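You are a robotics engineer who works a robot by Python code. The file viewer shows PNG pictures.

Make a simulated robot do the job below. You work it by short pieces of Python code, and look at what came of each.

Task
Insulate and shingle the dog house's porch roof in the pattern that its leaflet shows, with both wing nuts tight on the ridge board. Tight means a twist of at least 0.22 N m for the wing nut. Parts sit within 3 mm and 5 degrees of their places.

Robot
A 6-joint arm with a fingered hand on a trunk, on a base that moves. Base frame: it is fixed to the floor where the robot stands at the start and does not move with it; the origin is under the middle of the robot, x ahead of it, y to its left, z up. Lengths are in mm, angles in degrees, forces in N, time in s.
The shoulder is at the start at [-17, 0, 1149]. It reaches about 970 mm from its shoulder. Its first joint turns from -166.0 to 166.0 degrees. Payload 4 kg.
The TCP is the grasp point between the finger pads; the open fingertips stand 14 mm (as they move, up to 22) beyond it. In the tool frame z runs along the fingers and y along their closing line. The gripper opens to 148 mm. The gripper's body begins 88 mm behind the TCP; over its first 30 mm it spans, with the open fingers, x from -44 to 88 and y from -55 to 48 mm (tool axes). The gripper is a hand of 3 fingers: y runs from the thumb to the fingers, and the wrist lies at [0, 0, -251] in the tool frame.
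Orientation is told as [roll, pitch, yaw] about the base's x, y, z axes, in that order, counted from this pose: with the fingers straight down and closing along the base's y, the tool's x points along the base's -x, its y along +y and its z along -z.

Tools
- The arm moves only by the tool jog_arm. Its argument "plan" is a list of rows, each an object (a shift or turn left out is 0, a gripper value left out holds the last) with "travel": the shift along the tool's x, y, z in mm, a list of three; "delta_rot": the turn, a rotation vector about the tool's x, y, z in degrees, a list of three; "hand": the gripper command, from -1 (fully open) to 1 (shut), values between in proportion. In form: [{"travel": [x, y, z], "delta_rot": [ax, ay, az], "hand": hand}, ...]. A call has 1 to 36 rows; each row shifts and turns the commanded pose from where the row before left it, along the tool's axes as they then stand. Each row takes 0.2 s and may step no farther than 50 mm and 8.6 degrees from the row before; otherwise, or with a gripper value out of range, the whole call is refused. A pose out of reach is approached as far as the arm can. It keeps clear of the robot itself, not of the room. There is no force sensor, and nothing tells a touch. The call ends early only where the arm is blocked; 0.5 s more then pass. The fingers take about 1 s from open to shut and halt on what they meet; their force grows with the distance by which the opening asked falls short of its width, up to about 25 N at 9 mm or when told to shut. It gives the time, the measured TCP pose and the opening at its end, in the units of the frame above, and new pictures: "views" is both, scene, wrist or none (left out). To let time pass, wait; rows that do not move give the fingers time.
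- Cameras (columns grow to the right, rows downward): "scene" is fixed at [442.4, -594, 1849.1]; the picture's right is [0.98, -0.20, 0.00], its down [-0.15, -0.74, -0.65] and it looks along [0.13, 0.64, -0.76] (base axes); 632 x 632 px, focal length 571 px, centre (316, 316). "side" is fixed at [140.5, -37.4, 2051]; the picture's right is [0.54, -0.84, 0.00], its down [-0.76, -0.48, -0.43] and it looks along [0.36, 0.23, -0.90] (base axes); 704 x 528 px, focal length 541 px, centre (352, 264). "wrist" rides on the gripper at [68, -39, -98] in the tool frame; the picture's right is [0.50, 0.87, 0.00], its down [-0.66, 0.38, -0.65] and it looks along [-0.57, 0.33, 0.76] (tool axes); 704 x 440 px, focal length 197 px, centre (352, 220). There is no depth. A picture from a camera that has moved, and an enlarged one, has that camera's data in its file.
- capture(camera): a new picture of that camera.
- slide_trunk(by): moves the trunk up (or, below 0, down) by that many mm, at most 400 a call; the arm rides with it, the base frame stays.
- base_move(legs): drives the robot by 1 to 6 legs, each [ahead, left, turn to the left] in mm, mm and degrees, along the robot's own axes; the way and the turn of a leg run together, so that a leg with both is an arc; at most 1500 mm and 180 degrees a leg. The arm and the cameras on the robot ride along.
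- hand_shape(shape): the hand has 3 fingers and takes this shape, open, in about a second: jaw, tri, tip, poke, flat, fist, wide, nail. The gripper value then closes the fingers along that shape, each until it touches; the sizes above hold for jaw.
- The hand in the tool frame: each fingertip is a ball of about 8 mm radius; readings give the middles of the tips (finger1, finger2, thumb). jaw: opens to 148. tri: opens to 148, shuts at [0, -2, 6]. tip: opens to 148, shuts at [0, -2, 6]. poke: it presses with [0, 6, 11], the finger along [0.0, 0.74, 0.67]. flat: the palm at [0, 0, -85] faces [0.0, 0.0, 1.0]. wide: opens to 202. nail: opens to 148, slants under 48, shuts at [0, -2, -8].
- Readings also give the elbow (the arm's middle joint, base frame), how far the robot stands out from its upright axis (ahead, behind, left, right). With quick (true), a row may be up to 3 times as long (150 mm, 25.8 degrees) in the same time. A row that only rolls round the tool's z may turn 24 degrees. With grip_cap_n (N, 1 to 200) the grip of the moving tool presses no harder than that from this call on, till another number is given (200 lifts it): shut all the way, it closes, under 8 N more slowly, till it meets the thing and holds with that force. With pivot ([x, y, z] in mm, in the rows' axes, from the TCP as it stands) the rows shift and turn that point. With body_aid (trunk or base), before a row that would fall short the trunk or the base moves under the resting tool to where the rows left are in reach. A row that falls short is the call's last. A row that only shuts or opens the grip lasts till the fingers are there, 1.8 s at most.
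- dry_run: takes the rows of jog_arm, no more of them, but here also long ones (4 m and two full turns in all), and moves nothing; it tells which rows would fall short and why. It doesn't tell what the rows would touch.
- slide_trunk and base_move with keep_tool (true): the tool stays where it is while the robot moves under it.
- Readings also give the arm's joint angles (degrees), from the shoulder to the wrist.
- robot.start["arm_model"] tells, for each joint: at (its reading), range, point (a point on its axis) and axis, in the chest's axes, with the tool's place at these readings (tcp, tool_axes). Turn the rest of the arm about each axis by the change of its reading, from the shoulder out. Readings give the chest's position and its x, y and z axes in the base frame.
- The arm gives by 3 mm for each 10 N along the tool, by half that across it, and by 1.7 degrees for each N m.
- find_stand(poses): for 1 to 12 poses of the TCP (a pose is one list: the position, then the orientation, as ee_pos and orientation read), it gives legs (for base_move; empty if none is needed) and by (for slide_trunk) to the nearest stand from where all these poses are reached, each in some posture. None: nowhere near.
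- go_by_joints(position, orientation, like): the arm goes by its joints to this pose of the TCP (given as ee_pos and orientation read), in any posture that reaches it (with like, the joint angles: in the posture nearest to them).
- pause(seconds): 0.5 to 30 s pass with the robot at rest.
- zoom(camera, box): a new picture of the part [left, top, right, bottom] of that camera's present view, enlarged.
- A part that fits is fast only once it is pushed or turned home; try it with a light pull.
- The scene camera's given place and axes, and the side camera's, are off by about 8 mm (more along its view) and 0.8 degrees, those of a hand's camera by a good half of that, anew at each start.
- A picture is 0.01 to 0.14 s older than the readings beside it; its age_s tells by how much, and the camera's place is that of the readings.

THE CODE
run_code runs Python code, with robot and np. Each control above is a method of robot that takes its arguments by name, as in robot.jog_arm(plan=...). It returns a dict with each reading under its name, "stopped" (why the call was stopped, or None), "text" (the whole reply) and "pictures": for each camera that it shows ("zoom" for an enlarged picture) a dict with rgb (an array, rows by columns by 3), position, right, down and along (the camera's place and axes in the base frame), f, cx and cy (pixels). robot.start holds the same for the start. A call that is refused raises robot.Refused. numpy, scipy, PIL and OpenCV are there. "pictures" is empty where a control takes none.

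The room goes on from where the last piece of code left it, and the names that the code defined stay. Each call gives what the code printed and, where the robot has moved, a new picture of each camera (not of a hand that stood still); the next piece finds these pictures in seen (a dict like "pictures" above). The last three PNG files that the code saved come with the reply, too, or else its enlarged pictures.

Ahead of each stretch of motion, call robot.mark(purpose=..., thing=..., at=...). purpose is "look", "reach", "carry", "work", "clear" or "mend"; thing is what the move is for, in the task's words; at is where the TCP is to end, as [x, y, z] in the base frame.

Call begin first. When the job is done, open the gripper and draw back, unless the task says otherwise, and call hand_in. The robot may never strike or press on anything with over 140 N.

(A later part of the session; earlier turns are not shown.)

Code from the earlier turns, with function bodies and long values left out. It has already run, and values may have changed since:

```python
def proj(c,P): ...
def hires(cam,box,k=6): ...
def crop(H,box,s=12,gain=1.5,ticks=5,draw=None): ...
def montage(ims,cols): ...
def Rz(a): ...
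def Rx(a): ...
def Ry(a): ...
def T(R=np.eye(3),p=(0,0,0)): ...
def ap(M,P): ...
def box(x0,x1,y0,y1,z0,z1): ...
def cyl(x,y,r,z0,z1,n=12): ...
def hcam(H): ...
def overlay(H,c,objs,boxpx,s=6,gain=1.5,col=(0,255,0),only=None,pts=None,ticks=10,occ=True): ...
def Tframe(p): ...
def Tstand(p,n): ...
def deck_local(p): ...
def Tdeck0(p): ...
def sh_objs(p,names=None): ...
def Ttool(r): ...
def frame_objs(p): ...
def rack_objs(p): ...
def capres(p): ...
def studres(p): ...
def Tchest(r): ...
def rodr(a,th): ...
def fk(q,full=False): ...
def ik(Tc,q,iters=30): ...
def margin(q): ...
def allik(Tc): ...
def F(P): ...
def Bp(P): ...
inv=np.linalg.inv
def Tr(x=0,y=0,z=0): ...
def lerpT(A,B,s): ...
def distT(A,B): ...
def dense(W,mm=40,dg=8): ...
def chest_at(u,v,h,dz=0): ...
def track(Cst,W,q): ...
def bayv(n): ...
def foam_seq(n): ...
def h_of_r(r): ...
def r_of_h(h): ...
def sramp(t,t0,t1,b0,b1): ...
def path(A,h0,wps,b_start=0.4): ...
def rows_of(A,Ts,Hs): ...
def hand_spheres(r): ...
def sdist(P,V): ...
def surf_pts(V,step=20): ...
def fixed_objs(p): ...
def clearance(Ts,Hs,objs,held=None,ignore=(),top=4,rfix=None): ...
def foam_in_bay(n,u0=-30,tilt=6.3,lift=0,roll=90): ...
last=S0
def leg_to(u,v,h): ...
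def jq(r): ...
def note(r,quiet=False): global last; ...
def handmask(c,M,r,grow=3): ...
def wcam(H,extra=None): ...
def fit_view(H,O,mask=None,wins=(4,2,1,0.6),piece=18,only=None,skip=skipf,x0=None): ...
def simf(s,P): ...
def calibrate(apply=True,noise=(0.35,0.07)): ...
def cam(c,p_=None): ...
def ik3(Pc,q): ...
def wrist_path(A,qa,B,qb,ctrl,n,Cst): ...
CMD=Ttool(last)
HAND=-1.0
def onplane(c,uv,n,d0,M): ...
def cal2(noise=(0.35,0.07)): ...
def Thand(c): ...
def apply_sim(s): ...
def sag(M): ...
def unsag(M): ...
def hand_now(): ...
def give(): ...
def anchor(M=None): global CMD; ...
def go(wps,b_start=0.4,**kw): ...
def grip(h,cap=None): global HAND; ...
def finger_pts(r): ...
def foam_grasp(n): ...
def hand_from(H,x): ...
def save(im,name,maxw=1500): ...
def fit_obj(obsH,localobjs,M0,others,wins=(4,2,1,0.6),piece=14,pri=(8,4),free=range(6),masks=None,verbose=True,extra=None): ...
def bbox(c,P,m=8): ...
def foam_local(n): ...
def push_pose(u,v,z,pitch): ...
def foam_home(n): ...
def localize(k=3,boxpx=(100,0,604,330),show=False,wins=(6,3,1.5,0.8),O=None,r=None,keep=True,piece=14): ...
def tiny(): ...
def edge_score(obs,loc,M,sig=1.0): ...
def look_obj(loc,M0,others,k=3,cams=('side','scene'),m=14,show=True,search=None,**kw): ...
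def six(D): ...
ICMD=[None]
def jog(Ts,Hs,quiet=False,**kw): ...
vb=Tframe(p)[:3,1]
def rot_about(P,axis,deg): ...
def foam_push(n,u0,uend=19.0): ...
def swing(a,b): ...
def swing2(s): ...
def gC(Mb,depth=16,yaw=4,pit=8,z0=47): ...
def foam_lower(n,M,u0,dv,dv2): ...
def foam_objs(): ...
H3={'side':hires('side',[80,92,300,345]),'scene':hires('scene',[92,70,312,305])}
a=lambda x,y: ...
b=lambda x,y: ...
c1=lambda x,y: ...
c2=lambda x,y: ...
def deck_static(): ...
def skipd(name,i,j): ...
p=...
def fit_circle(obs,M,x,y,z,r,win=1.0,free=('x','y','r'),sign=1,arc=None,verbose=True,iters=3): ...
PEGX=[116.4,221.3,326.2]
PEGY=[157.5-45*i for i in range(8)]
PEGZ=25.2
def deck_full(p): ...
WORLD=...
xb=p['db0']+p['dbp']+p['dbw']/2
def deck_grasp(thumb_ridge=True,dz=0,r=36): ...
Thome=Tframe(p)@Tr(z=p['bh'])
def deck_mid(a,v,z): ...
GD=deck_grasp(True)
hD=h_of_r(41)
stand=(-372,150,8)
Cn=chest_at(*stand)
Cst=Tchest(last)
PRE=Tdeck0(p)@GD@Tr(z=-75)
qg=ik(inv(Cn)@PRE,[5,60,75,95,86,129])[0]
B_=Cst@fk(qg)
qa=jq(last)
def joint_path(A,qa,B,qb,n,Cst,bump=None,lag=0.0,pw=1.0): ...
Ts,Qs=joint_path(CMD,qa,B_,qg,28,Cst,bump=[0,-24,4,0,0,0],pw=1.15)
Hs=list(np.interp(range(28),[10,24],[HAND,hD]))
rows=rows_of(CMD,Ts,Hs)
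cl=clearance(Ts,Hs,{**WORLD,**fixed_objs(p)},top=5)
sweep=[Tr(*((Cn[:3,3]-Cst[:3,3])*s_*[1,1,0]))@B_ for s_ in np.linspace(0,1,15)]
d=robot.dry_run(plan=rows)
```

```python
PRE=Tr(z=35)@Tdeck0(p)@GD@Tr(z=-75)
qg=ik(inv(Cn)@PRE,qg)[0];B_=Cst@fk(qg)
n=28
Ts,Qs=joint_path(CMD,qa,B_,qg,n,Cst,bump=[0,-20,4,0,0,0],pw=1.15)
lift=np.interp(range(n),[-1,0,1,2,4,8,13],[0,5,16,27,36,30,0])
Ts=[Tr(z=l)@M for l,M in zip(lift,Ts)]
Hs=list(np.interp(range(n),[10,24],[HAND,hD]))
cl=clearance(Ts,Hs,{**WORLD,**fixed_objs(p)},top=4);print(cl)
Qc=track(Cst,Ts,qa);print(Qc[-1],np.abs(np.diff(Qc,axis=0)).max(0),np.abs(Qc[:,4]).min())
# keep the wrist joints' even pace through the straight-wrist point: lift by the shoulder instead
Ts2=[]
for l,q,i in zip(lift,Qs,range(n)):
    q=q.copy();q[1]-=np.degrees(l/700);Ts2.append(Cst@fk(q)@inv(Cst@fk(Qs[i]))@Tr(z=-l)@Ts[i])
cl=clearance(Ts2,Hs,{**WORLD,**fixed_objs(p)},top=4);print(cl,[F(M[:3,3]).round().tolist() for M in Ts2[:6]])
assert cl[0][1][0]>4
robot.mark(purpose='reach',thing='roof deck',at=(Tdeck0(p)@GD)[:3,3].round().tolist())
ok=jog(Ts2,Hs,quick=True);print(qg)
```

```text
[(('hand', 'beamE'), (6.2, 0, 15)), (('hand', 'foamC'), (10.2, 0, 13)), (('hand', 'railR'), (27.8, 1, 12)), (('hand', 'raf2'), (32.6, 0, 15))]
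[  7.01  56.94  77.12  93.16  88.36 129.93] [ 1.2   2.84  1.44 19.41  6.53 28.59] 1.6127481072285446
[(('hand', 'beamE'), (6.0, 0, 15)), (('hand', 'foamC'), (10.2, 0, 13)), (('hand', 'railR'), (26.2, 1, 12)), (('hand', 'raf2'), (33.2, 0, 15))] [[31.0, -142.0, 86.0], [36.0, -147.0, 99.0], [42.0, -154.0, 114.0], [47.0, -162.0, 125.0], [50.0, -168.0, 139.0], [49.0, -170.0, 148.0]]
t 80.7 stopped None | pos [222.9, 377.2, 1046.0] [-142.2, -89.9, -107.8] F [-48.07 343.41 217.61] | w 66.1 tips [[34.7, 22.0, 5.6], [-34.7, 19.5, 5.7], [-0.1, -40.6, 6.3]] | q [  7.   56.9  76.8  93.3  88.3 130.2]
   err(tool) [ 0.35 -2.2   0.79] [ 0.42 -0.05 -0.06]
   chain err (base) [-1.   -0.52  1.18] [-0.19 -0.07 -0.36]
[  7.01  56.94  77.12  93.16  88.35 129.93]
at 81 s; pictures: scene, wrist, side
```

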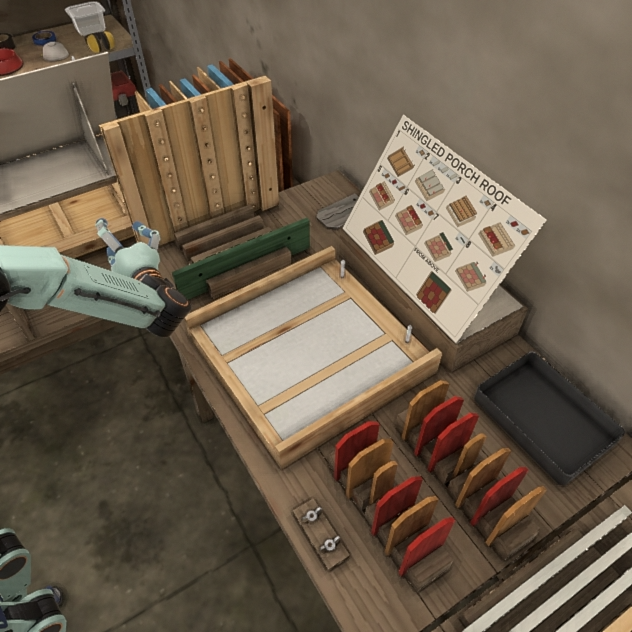

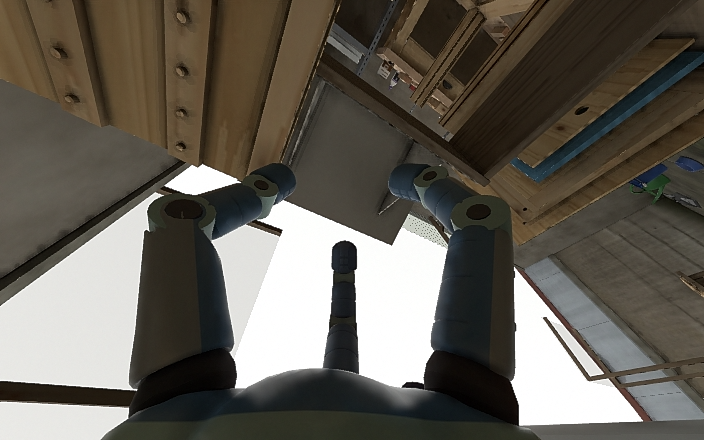

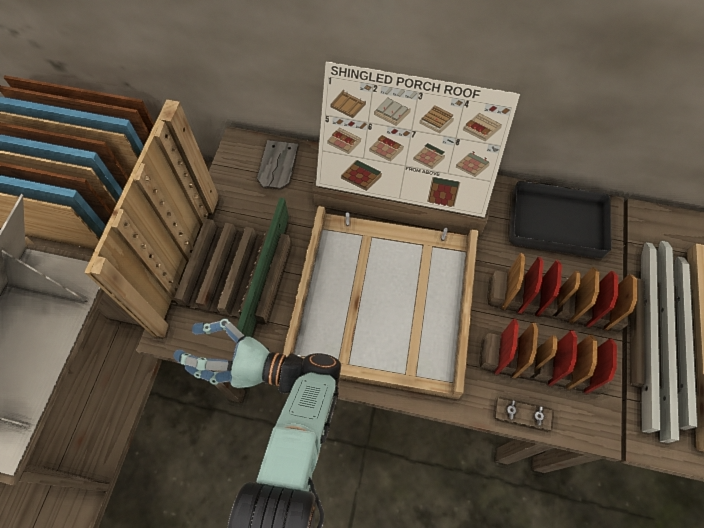

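```python
def base_go(u,v,h,**kw):
    global CMD
    A=Ttool(last);r=robot.base_move(legs=[leg_to(u,v,h)],**kw);note(r)
    D=Ttool(r)@inv(A);CMD=D@CMD;ICMD[0]=None
    x,y,a=r['robot x, y, heading'];print('   base at',F([x,y,0])[:2],a-p['fa'],'trunk',r['trunk travel left (down, up)'])
    if r['stopped']:print(r['text'])
base_go(*stand)
anchor(localize(show=True))
print(six(inv(PRE)@CMD))
```

```text
t 83.0 stopped None | pos [452.5, 545.1, 1046.8] [-122.8, -89.8, -127.4] F [228.22 411.   218.41] | w 66.1 tips [[34.7, 22.0, 5.6], [-34.7, 19.5, 5.7], [-0.1, -40.6, 6.3]] | q [  7.   56.9  76.8  93.3  88.2 130.2]
   base at [-369.93  156.81] 7.868524930601602 trunk [-296.0, 21.0]
   view [ 1.08  0.1   0.61 -0.19  0.01  0.08] sd [0.23 0.37 0.24 0.06 0.03 0.03] med 0.120 149
   anchor shift [-0.29 -0.23  3.16] [ 0.18 -0.14  0.01]
[-1.8  -0.55  1.11  0.04 -0.17 -0.1 ]
at 83 s; pictures: scene, wrist, side, a.png
```

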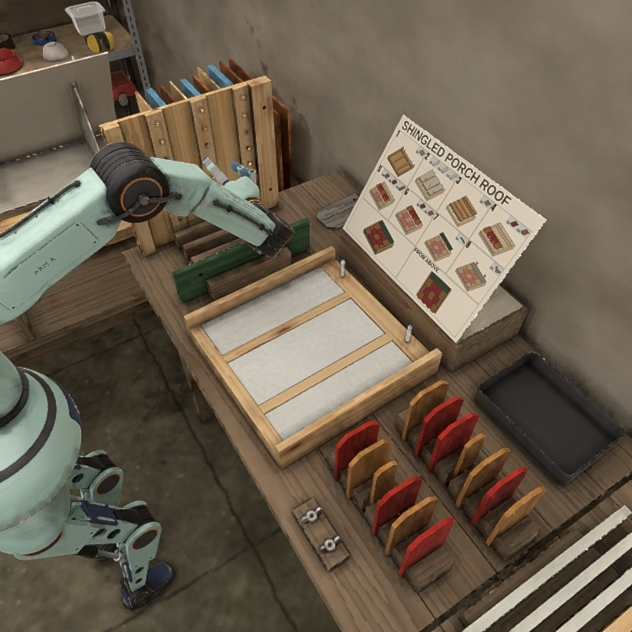

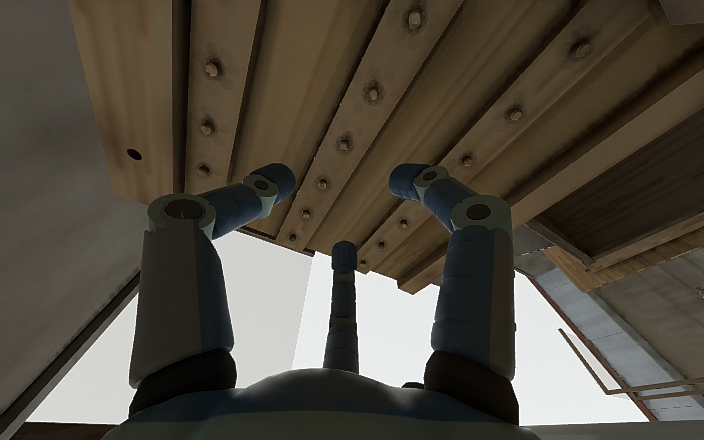

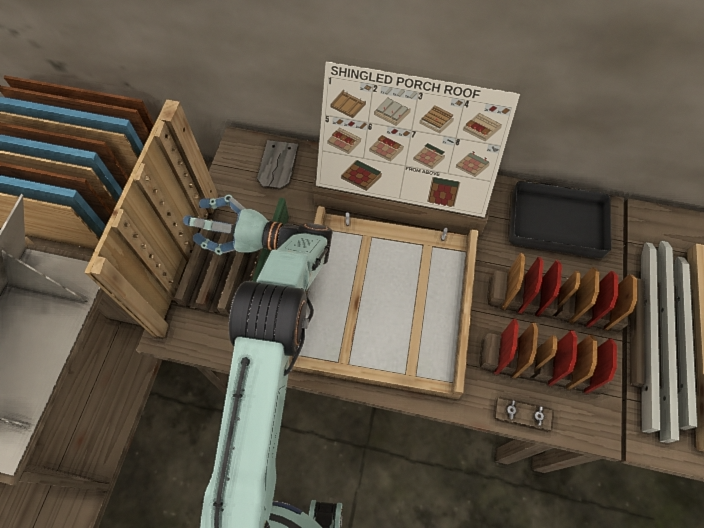

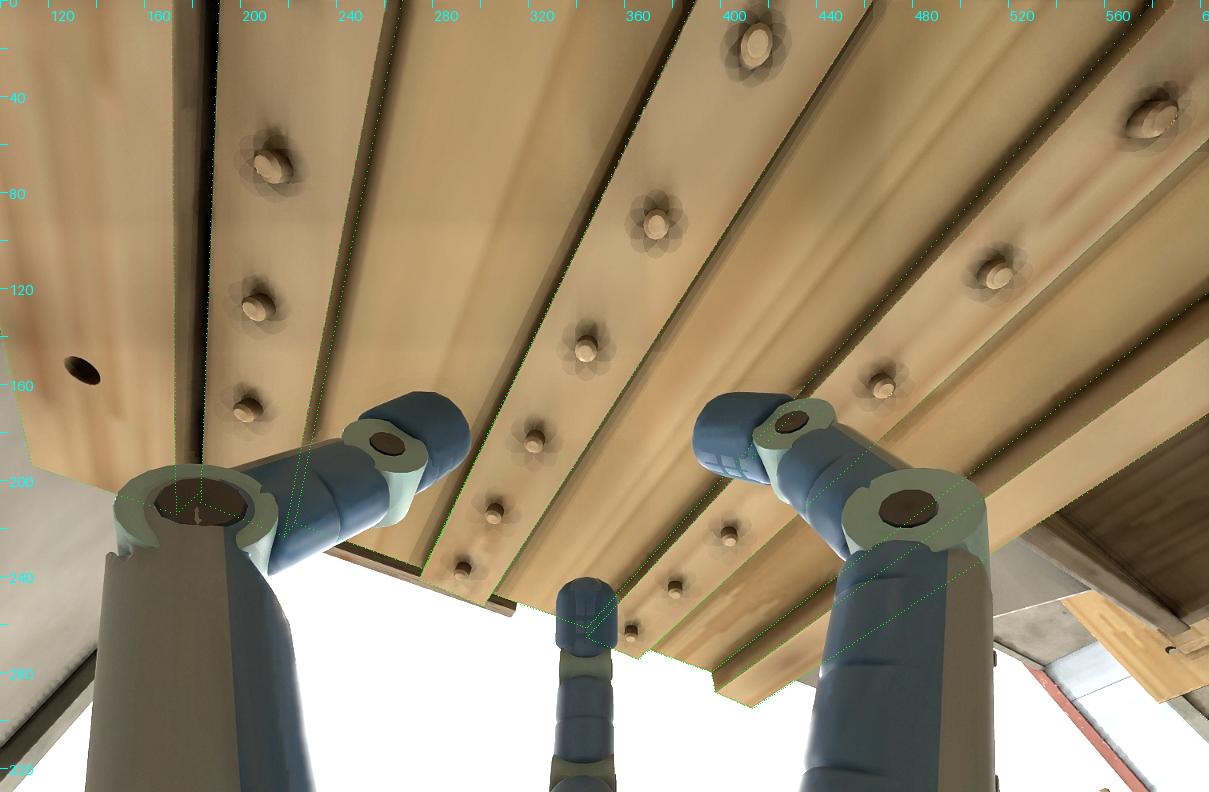

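```python
GD=deck_grasp(True,dz=-0.6,r=39)
G=Tdeck0(p)@GD
Ts,Hs=path(CMD,HAND,[dict(T=Tr(z=8)@G@Tr(z=-40),v=90,b=0.3),dict(T=G@Tr(z=-20),v=60,b=0.3),dict(T=G,v=25,b=0.3)])
print(clearance(Ts,Hs,{**WORLD,**fixed_objs(p)},top=4))
jog(Ts,Hs)
def deck_loc(): return deck_local(p)
OW={k:v for k,v in WORLD.items() if not k.startswith('deck')}
Hd={'side':hires('side',[80,92,225,345],k=4),'scene':hires('scene',[92,70,290,260],k=4)}
def armmask(c):
    Cc=Tchest(last);_,ps,_=fk(jq(last),True);P=ap(Cc,ps);pts_=[(P[1]*(1-t)+P[2]*t,75) for t in np.linspace(0,1,8)]+[(P[2]*(1-t)+P[4]*t,70) for t in np.linspace(0,1,8)]
    Q=np.array([a for a,b in pts_]);R_=np.array([b for a,b in pts_]);uv=proj(c,Q);rr=R_*c['f']/((Q-c['C'])@c['R'][2])
    hm=handmask(c,CMD,r_of_h(HAND) if HAND<0.9 else 30,4)
    return lambda q: hm(q) or bool((np.linalg.norm(q[:,None,:]-uv[None],axis=2)<rr).any())
MD=fit_obj([(Hd[c],cam(c)) for c in Hd],deck_loc(),Tdeck0(p),OW,wins=(1.5,0.8,0.4),masks=[armmask(cam(c)) for c in Hd])
Hw=hires('wrist',[235,120,470,300],k=6);save(crop(Hw,[235,120,470,300],s=5,gain=2.0,ticks=10),'a.png')
```

```text
[(('hand', 'deckS'), (-1.5, 10, 0)), (('hand', 'deckB1'), (1.7, 6, 6)), (('hand', 'ridge'), (17.0, 8, 21)), (('hand', 'deckB2'), (28.6, 7, 15))]
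t 85.4 stopped None | pos [426.4, 617.2, 1010.7] [-121.1, -89.9, -128.9] F [231.61 487.6  182.31] | w 66.2 tips [[34.7, 22.0, 5.6], [-34.7, 19.5, 5.7], [-0.1, -40.6, 6.3]] | q [  0.   62.3  72.   98.2  83.3 129.1]
   err(tool) [-0.01 -3.53 -0.18] [ 0.08 -0.02 -0.09]
   chain err (base) [0.35 2.52 0.78] [0.11 0.02 0.16]
   fit [-0.13  0.28 -0.9  -0.21 -0.13  0.  ] sd [0.04 0.07 0.08 0.02 0.01 0.01] med 0.051 [430, 302]
at 85 s; pictures: scene, wrist, side, a.png
```

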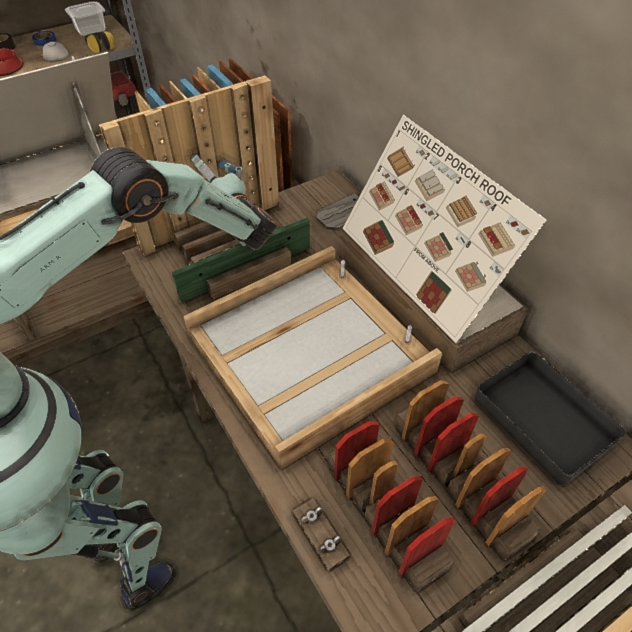

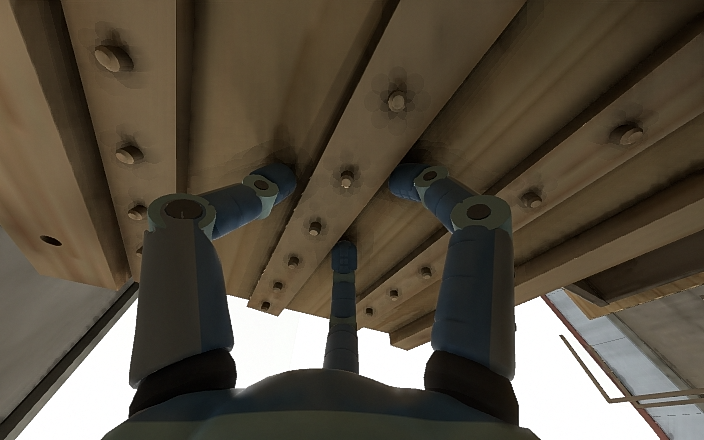

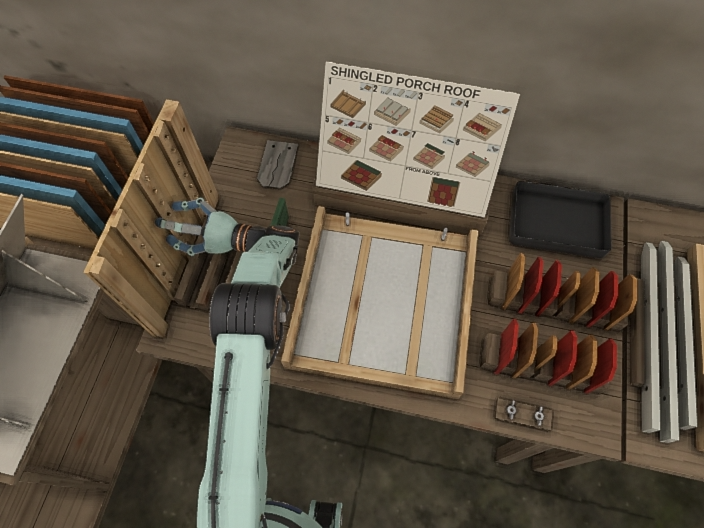

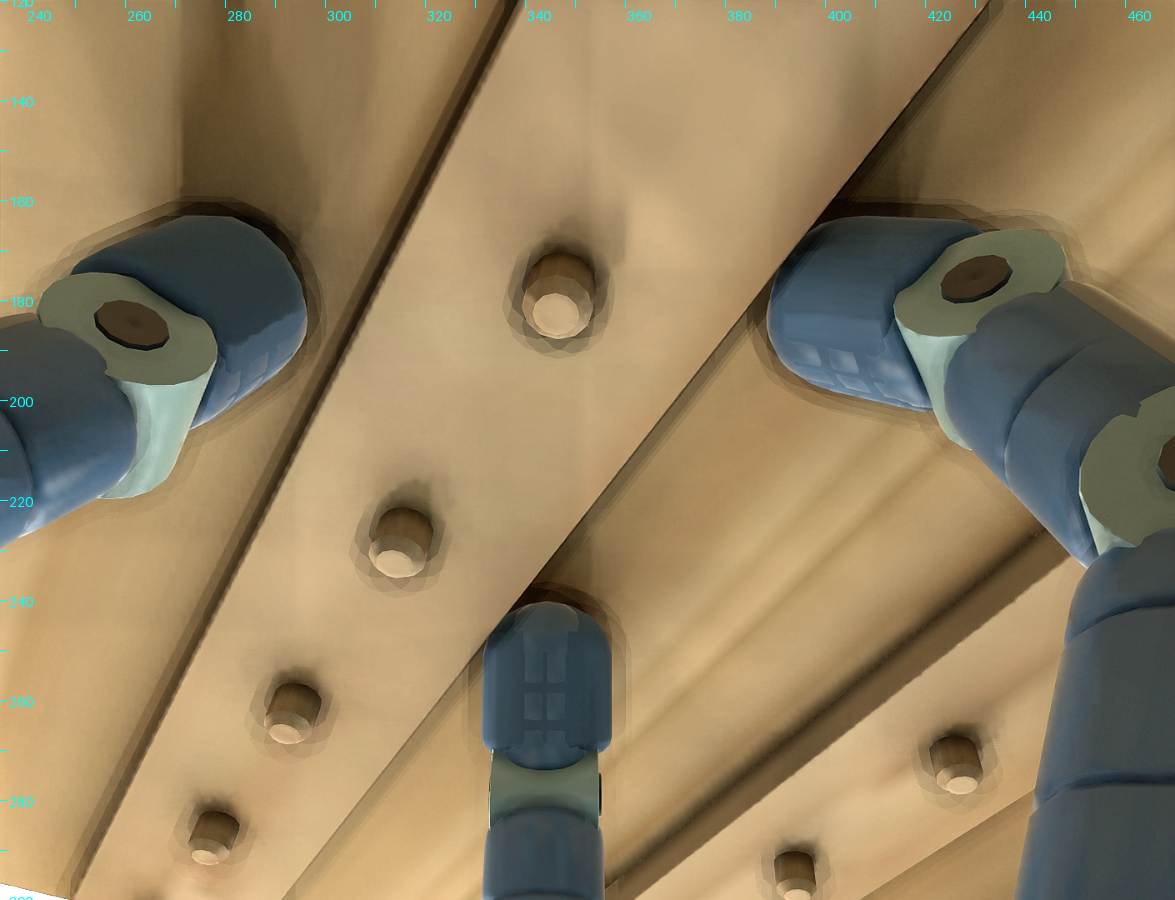

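```python
def deck_in_hand(M0,r,k=4,wins=(3,1.5,0.8),show=False,verbose=True):
    """deck pose in the true hand frame, from the wrist camera alone"""
    H=hires('wrist',[60,0,644,330],k=k);Mh=Thand(hcam(H));c=wcam(H)
    loc={**deck_loc()}
    M=fit_obj([(H,c)],loc,Mh@M0,{},wins=wins,piece=10,masks=[handmask(c,Mh,r,6)],pri=(4,3),verbose=verbose)
    q=[fit_circle([(H,c)],M,PEGX[1],y,PEGZ,2.4,win=1.5,free='xy',sign=0,verbose=False) for y in (-22.5,22.5)]
    D=inv(Mh)@M
    print('   tips in deck',[ (ap(inv(D),t_)-[0,0,p['dt']]).round(1).tolist() for t_ in last['fingertips']],'batten',round(xb-p['dbw']/2,1),round(xb+p['dbw']/2,1))
    if show: save(overlay(H,c,{k_:ap(M,V) for k_,V in loc.items()},[220,110,470,300],s=4.5,gain=2.0,ticks=0),'a.png')
    else: tiny()
    return D
D0=deck_in_hand(inv(CMD)@MD,41,k=3)
grip(h_of_r(29.5),200)
D1=deck_in_hand(D0,36,show=True,k=3)
print(give())
```

```text
fit [-0.61 -0.14  0.11 -0.37  0.12 -0.11] sd [0.04 0.58 0.14 0.04 0.03 0.03] med 0.093 [176]
   tips in deck [[189.3, -34.7, 7.8], [191.7, 34.7, 8.4], [251.9, 0.3, 7.4]] batten 201.2 239.3
t 86.5 stopped None | pos [426.5, 616.7, 1010.9] [-127.4, -89.8, -122.6] F [231.51 487.1  182.51] | w 30.4 tips [[13.0, 8.5, 2.0], [-13.7, 8.4, 1.9], [0.1, -19.3, 4.1]] | q [  0.1  62.2  72.1  98.2  83.3 129. ]
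   fit [-0.92  0.03 -4.93  0.37 -0.54 -0.3 ] sd [0.14 4.   0.6  0.26 0.16 0.13] med 0.244 [94]
   tips in deck [[204.0, -11.8, 14.7], [203.9, 14.9, 14.9], [231.7, 1.3, 12.4]] batten 201.2 239.3
(array([-0.08,  0.61, -0.7 ]), array([ 0.09, -0.  ,  0.11]))
at 87 s; pictures: scene, wrist, side, a.png
```

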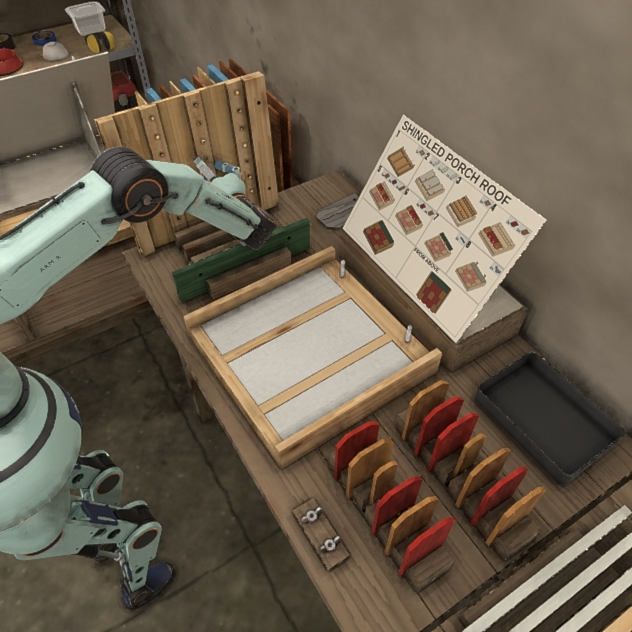

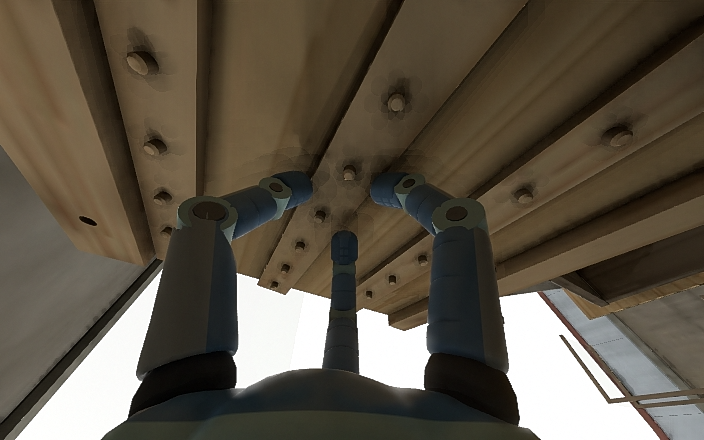

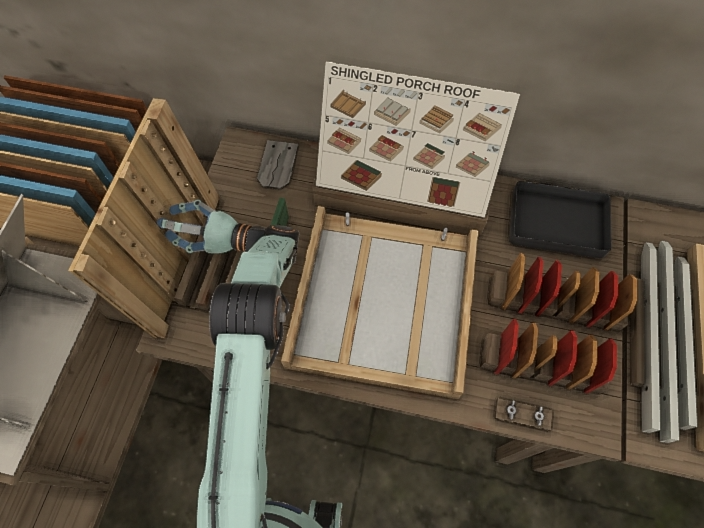

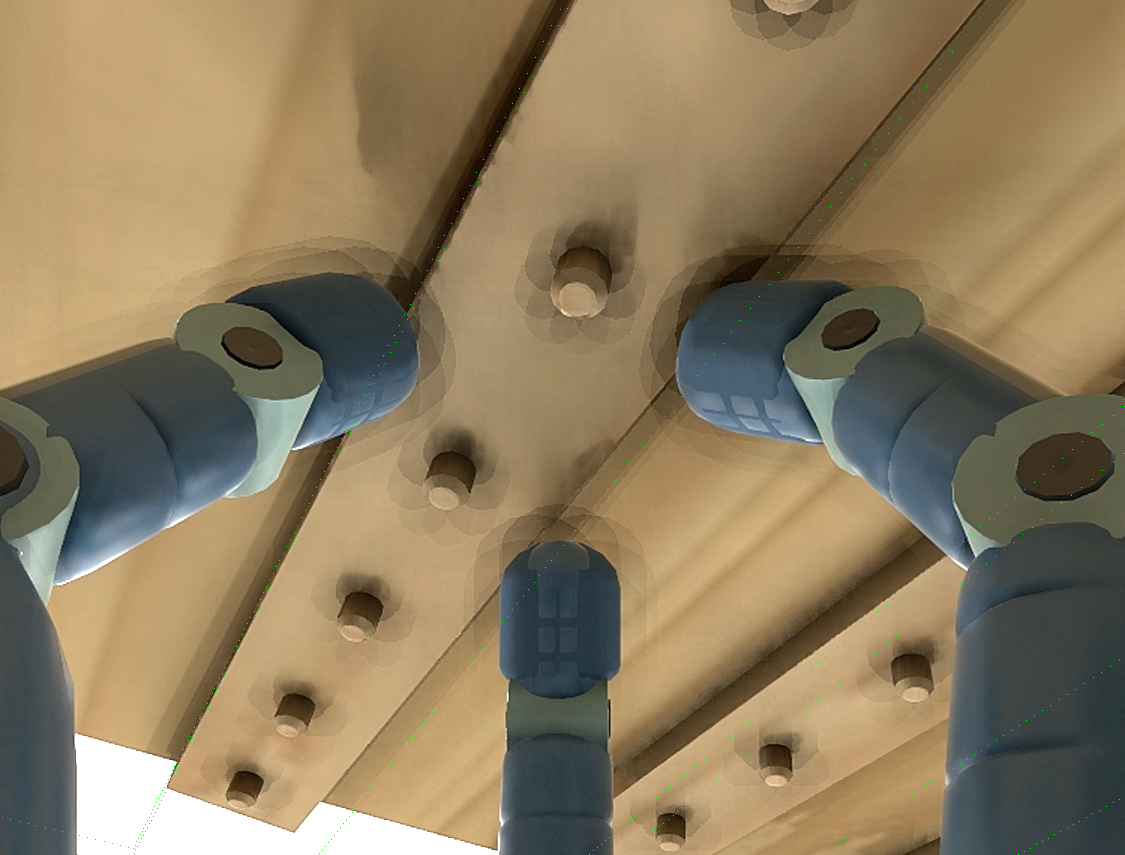

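```python
Hd={'side':hires('side',[62,90,225,345],k=4),'scene':hires('scene',[88,62,290,260],k=4)}
M0=Tstand(p,'D')@T(Rx(-4.0))@T(Rx(90),(0,0,p['dW']))
MD=fit_obj([(Hd[c],cam(c)) for c in Hd],deck_loc(),M0,OW,wins=(3,1.5,0.8,0.4),masks=[armmask(cam(c)) for c in Hd])
print(six(inv(Tstand(p,'D'))@MD@inv(T(Rx(90),(0,0,p['dW'])))))
Mr=fit_obj([(H3['side'],cam('side'))] ,{'ridge':box(0,p['GL'],-p['Gt']/2,p['Gt']/2,0,p['Gw'])},Tstand(p,'G'),{},wins=(1,0.5),free=(0,1))
O={**OW,**{k:ap(MD,V) for k,V in deck_loc().items()}}
save(montage([overlay(Hd['side'],cam('side'),O,[62,90,225,345],s=3,only=['deck'],ticks=0),overlay(Hd['scene'],cam('scene'),O,[88,62,290,260],s=3.8,only=['deck'],ticks=0)],2),'b.png')
D1=deck_in_hand(inv(hand_now())@MD,20,k=3)
```

```text
fit [-1.89 -0.12 -1.44 -1.1  -0.14 -0.02] sd [0.04 0.07 0.09 0.02 0.01 0.01] med 0.049 [445, 307]
[-1.96 -2.02  0.05 -5.1   0.02 -0.14]
   fit [ 0.04 -0.05  0.    0.    0.    0.  ] sd [0.16 0.04] med 0.036 [78]
   fit [ 2.24 -0.77  1.16  0.02 -0.03 -0.09] sd [0.05 0.44 0.12 0.03 0.03 0.03] med 0.089 [186]
   tips in deck [[204.6, -14.0, 23.4], [204.7, 12.6, 25.9], [232.4, -0.9, 22.5]] batten 201.2 239.3
at 87 s; pictures: b.png, a.png
```

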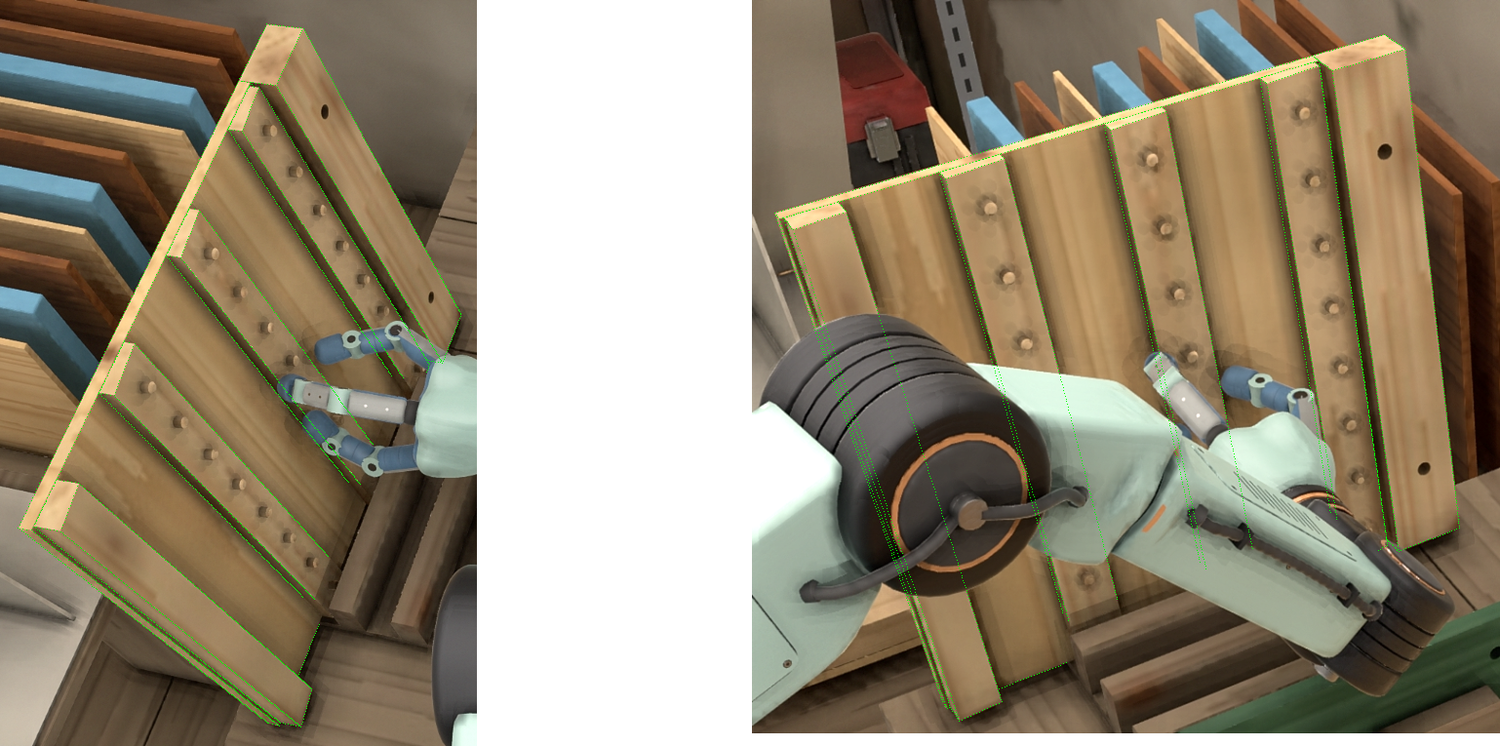

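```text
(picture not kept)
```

```python
def top_grasp(psi=0,al=0,depth=20,x=209,r=23.5):
    R=np.array([[-1,0,0],[0,0,-1],[0,-1,0.]])
    return Tr(x,p['dW']-depth,9.6)@T(Rz(psi)@R@Rx(al))@Tr(0,r/4,-5)
for ps,al in ((10,0),(0,10)):
    M=top_grasp(ps,al);print(np.linalg.det(M[:3,:3]),ap(M,[0,0,-251]))
U0=-33
def deck_hinge(a,lift=0,gap=1.0):
    """deck standing on its right edge in the frame, a = angle above the flat"""
    v0=-p['W']+gap+p['drh']*np.sin(np.radians(a))
    return Tframe(p)@Tr(U0,v0,p['bh']+lift)@T(Rx(a))@Tr(0,p['dW'],0)
Dup=Tstand(p,'D')@Tr(-2,-1,0)@T(Rx(90),(0,0,p['dW']))
def deck_seq(psi,al0):
    g=top_grasp(psi,al0)
    return [Tr(z=45)@MD@top_grasp(psi,al0-5),MD@top_grasp(psi,al0-5),Dup@g,Tr(z=60)@Dup@g,Tr(*(-vb*130+[0,0,112]))@Dup@g,deck_hinge(90,85)@g,deck_hinge(90)@g,deck_hinge(60)@g,deck_hinge(35)@g,deck_hinge(20)@top_grasp(psi,-16),deck_hinge(8.5)@top_grasp(psi,-23)]
for psi in (0,10,18):
  W=dense(deck_seq(psi,0),60,12)
  print(psi,clearance(W[-1:],[h_of_r(22)],{**OW,**fixed_objs(p)},top=3))
  for u,v,h,dz in [(-370,157,8,0),(-370,157,8,20),(-330,200,20,20),(-320,230,30,20)]:
    Cst=chest_at(u,v,h,dz)
    Q=track(Cst,W,ik(inv(Cst)@W[0],[-20,40,40,0,80,-110])[0])
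    if Q is None: print('  ',u,v,dz,'x');continue
    print('  ',u,v,dz,'margin %.0f'%min(margin(x) for x in Q),'first',Q[0].round(),'last',Q[-1].round(),'elbow min',Q[:,2].min().round(),'j5 max',Q[:,4].max().round())
```

```text
1.0000000000000002 [164.55 412.92   3.72]
1.0000000000000002 [209.   411.9  -40.64]
0 [(('hand', 'railL'), (4.9, 0, 1)), (('hand', 'ridge'), (16.0, 0, 18)), (('hand', '_rk'), (32.1, 0, 10))]
   -370 157 0 x
   -370 157 20 x
   -330 200 20 x
   -320 230 20 x
10 [(('hand', 'railL'), (4.9, 0, 2)), (('hand', 'ridge'), (15.3, 0, 22)), (('hand', '_rk'), (33.2, 0, 10))]
   -370 157 0 x
   -370 157 20 x
   -330 200 20 margin 23 first [-13.  37.  46.  -7.  84. -55.] last [ -0.  50.  99. -68.  66. -25.] elbow min 43.0 j5 max 92.0
   -320 230 20 margin 21 first [ -1.  31.  56.  -6.  79. -57.] last [ 12.  49. 103. -70.  63. -23.] elbow min 38.0 j5 max 94.0
18 [(('hand', 'railL'), (4.1, 0, 2)), (('hand', 'ridge'), (15.0, 0, 18)), (('hand', '_rk'), (33.8, 0, 10))]
   -370 157 0 margin 17 first [-29.  50.  19. -14.  91. -55.] last [-15.  50.  96. -72.  66. -29.] elbow min 19.0 j5 max 91.0
   -370 157 20 margin 29 first [-29.  46.  31. -14.  84. -53.] last [-15.  52.  95. -72.  66. -27.] elbow min 31.0 j5 max 84.0
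   -330 200 20 margin 32 first [-15.  30.  59. -13.  71. -51.] last [ -1.  48. 106. -77.  62. -20.] elbow min 56.0 j5 max 80.0
   -320 230 20 margin 30 first [ -3.  25.  67. -11.  67. -53.] last [ 12.  47. 110. -80.  59. -17.] elbow min 53.0 j5 max 82.0
at 87 s; pictures: none, as the robot has not moved
```

```python
PSI=18;AL=-4
hT=h_of_r(30)
gT=top_grasp(PSI,AL,depth=20,x=209,r=27)
G=MD@gT;PRE=G@Tr(z=-48)
OB={**OW,**fixed_objs(p),**{k:ap(MD,V) for k,V in deck_full(p).items()}}
print('final',clearance(dense([PRE,G],5),[hT]*20,OB,top=4),[ap(gT,t_).round(1) for t_ in ([26,15,5.5],[-26,15,5.5],[0,-30,5.5])])
Cst=Tchest(last);qa=jq(last)
qb=ik(inv(Cst)@PRE,[-29,46,31,-14,84,-53])[0];print(qa,qb)
anchor()
def swing_path(n,keys):
    """keys: list of (t, q) knots, smooth in joint space"""
    from scipy.interpolate import PchipInterpolator
    t=np.array([k[0] for k in keys]);Qk=np.array([k[1] for k in keys]);f=PchipInterpolator(t,Qk)
    return np.array([f(float(sramp((i+1)/n,0.06,0.9,0.12,0.2))) for i in range(n)])
def from_joints(Qs,A,qa,B,qb,Cst):
    EA=inv(Cst@fk(qa))@A;EB=inv(Cst@fk(qb))@B;n=len(Qs)
    return [Cst@fk(q)@lerpT(EA,EB,(i+1)/n) for i,q in enumerate(Qs)]
q1=ik(inv(Cst)@Tr(z=25)@CMD@Tr(z=-55),qa)[0];print(q1)
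qm=np.array([-4,28,72,48,84,45]);qn=np.array([-21,36,42,0,86,-35])
Qs=swing_path(30,[(0,qa),(0.12,q1),(0.5,qm),(0.82,qn),(1,qb)])
Ts=from_joints(Qs,CMD,qa,PRE,qb,Cst);Hs=list(np.interp(range(30),[3,10],[HAND,hT]))
print([F(M[:3,3]).round().tolist() for M in Ts[::2]])
rows=rows_of(CMD,Ts,Hs);print(max(np.linalg.norm(r['travel']) for r in rows),max(np.linalg.norm(r['delta_rot']) for r in rows))
print(clearance(Ts[2:],Hs[2:],OB,top=5))
```

```text
final [(('hand', '_peg1_0'), (-1.4, 10, 12)), (('hand', 'deckS'), (0.1, 2, 0)), (('hand', 'deckB1'), (4.5, 10, 12)), (('hand', 'deckB0'), (13.4, 2, 2))] [array([184. , 153.7, -12.1]), array([233.4, 169.8, -12.1]), array([209.7, 158.8,  32.8])]
[  0.1  62.2  72.1  98.2  83.3 129. ] [-30.58  48.25  23.02 -15.29  90.16 -52.6 ]
   anchor shift [-0.25 -3.14 -1.03] [ 0.13 -0.09 -0.1 ]
[  5.18  58.51  75.73  94.59  87.03 129.56]
[[232.0, 483.0, 182.0], [233.0, 455.0, 188.0], [228.0, 432.0, 208.0], [217.0, 440.0, 253.0], [193.0, 451.0, 313.0], [163.0, 457.0, 364.0], [137.0, 455.0, 390.0], [124.0, 448.0, 378.0], [129.0, 443.0, 366.0], [151.0, 445.0, 371.0], [179.0, 456.0, 389.0], [198.0, 475.0, 408.0], [209.0, 501.0, 408.0], [211.0, 523.0, 398.0], [210.0, 535.0, 392.0]]
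33.27114577227541 17.72493691554359
[(('hand', 'deckS'), (9.2, 27, 0)), (('hand', 'ridge'), (14.1, 1, 25)), (('hand', 'deckB1'), (14.4, 27, 12)), (('hand', 'deckB0'), (15.9, 27, 1)), (('hand', '_peg1_4'), (26.4, 0, 0))]
at 87 s; pictures: none, as the robot has not moved
```

```python
gT=top_grasp(PSI,AL,depth=20,x=208,r=26)
rest=[G,Dup@gT,Tr(z=55)@Dup@gT,Tr(*(-vb*130+[0,0,115]))@Dup@gT,deck_hinge(90,85)@gT]
rows=rows_of(CMD,Ts+rest,Hs+[hT]*5)
d=robot.dry_run(plan=rows);print(d['text'])
if d.get('every row is in reach') is not None or 'every row is in reach' in d['text']:
    robot.mark(purpose='mend',thing='roof deck',at=G[:3,3].round().tolist())
    jog(Ts,Hs,quick=True);print(last['trunk travel left (down, up)'])
    OD={**OW,**{k:ap(MD,V) for k,V in deck_loc().items()}}
    anchor(localize(O=OD,show=True,keep=False))
```

```text
every row is in reach
fingertips at the last pose, as now bent (base frame): [[591.0, 6.0, 1280.0], [635.0, 25.0, 1296.0], [631.0, -26.0, 1285.0]]
t 93.4 stopped None | pos [385.1, 654.3, 1221.5] [-1.3, -17.7, 21.8] F [207.59 537.65 393.11] | w 41.9 tips [[26.4, 15.3, 5.8], [-25.7, 15.5, 6.7], [0.2, -30.1, 6.6]] | q [-30.8  48.4  22.3 -15.2  90.9 -52.7]
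   err(tool) [2.49 0.9  0.4 ] [-0.09  0.21 -0.21]
   chain err (base) [-2.09  0.85 -0.01] [0.12 0.24 0.34]
[-296.0, 21.0]
   view [ 0.58 -2.69  0.86 -0.03  0.12 -0.07] sd [0.1  0.12 0.09 0.03 0.02 0.01] med 0.066 273
   anchor shift [ 3.87  1.03 -1.61] [-0.16  0.16 -0.28]
at 93 s; pictures: scene, wrist, side, a.png
```

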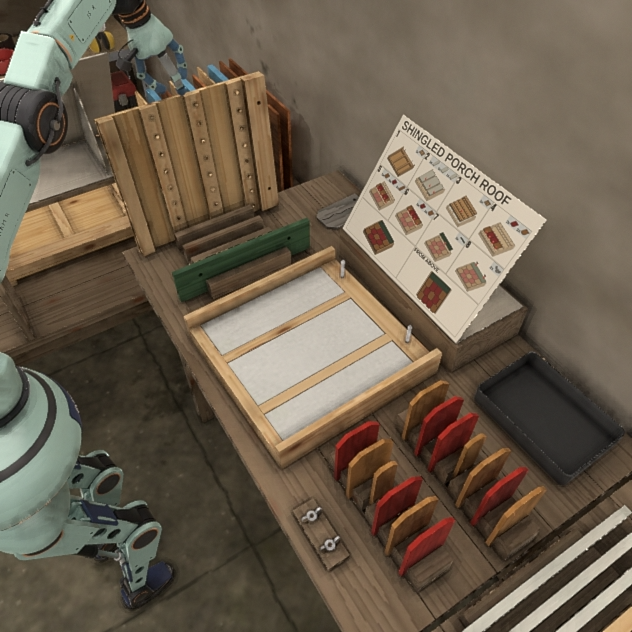

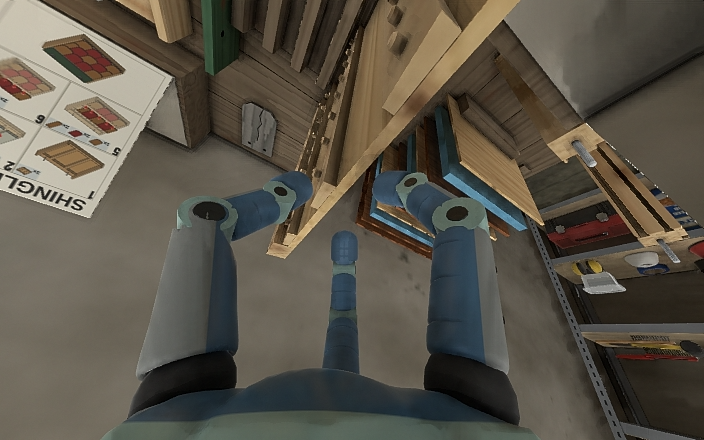

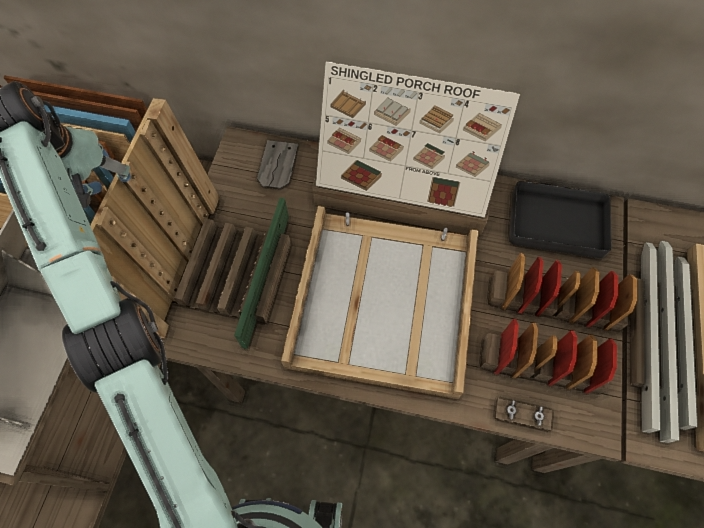

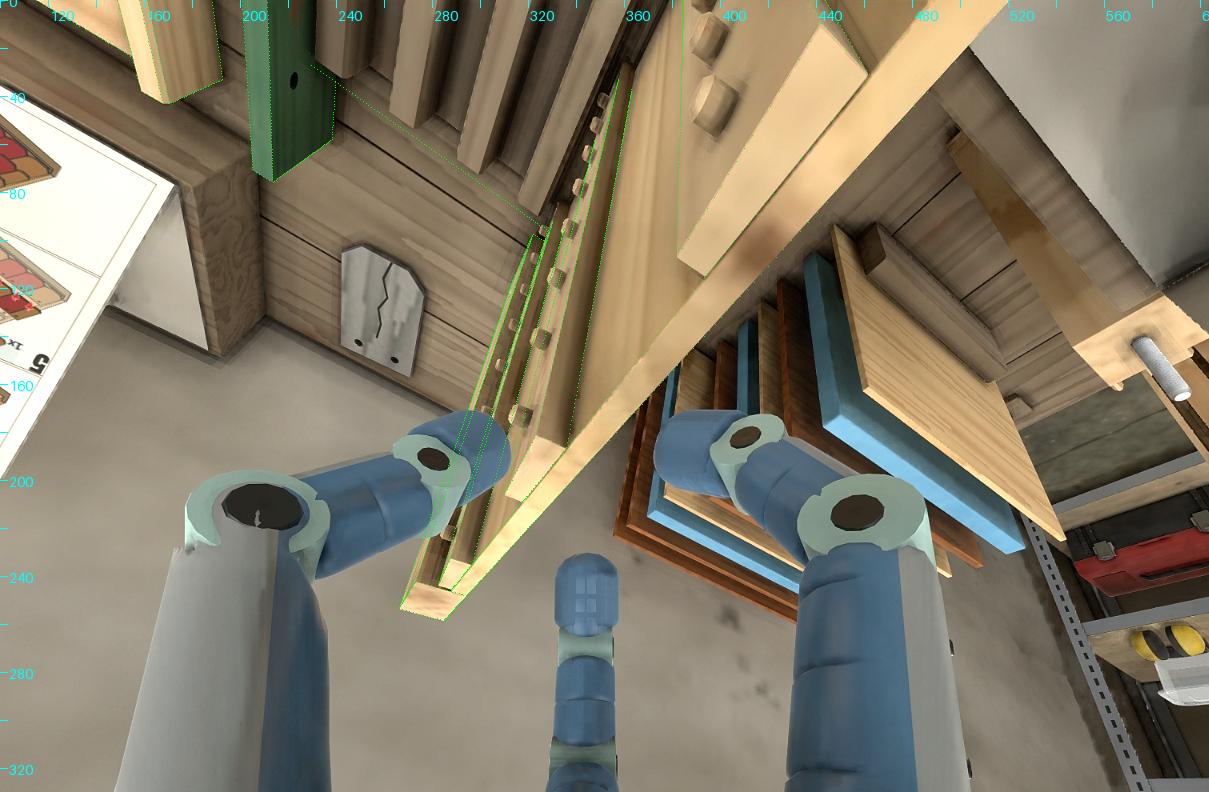

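```python
G=MD@gT
go([dict(T=G@Tr(z=-32),v=50,b=0.3),dict(T=G,v=50,b=0.3)])
grip(h_of_r(18.5),200)
def deck_look(M0,k=3,wins=(3,1.5,0.8,0.4),show=True,m=12,search=None):
    loc=deck_loc();P=np.vstack([ap(M0,V) for V in loc.values()]);obs=[(hires(c,bbox(cam(c),P,m),k=k),cam(c)) for c in ('side','scene')]
    if search:
        M0=max(((edge_score(obs,loc,M),n_,M) for n_,M in enumerate(CMD@Tr(0,-6,5)@T(Rx(a)@Ry(b))@Tr(0,6,-5)@inv(CMD)@M0 for a in np.arange(-search,search+.1,0.7) for b in np.arange(-search,search+.1,0.7))),key=lambda x:x[0])[2]
    M=fit_obj(obs,loc,M0,OW,wins=wins,masks=[armmask(c) for H,c in obs])
    if show:
        O={**OW,**{k_:ap(M,V) for k_,V in loc.items()}};ims=[]
        for H,c in obs:
            b=[H['x0'],H['y0'],H['x0']+H['img'].shape[1]/H['k'],H['y0']+H['img'].shape[0]/H['k']];ims.append(overlay(H,c,O,b,s=600/max(b[2]-b[0],b[3]-b[1]),only=['deck'],gain=1.2,ticks=0))
        save(montage(ims,2),'a.png')
    else: tiny()
    Mh=hand_now();print('   tips in deck',[(ap(inv(M)@Mh,t_)).round(1).tolist() for t_ in last['fingertips']])
    return M
MD=deck_look(MD,show=False)
Hw=hires('wrist',[235,140,470,280],k=3);save(crop(Hw,[235,140,470,280],s=3.5,gain=1.6,ticks=0),'a.png')
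```

```text
t 95.0 stopped None | pos [405.6, 658.8, 1175.2] [-1.6, -18.0, 21.4] F [228.25 533.99 346.81] | w 41.9 tips [[26.4, 15.3, 5.8], [-25.7, 15.5, 6.7], [0.2, -30.1, 6.6]] | q [-29.4  48.4  30.3 -15.4  82.9 -51.5]
   err(tool) [-3.93 -1.06  3.2 ] [ 0.33 -0.08  0.18]
   chain err (base) [ 0.65  1.25 -0.39] [-0.04  0.04  0.16]
t 96.3 stopped None | pos [405.8, 658.5, 1175.2] [-1.9, -18.0, 21.5] F [228.32 533.64 346.81] | w 24.1 tips [[5.9, 9.2, 1.6], [-5.2, 8.8, 2.0], [0.3, -21.0, 4.9]] | q [-29.4  48.4  30.1 -15.6  83.  -51.5]
   fit [ 0.12 -0.14  0.62  0.24 -0.02 -0.02] sd [0.04 0.08 0.15 0.02 0.02 0.01] med 0.058 [242, 448]
   tips in deck [[204.1, 164.6, -6.0], [214.8, 167.6, -5.6], [211.0, 161.5, 24.0]]
at 96 s; pictures: scene, wrist, side, a.png
```

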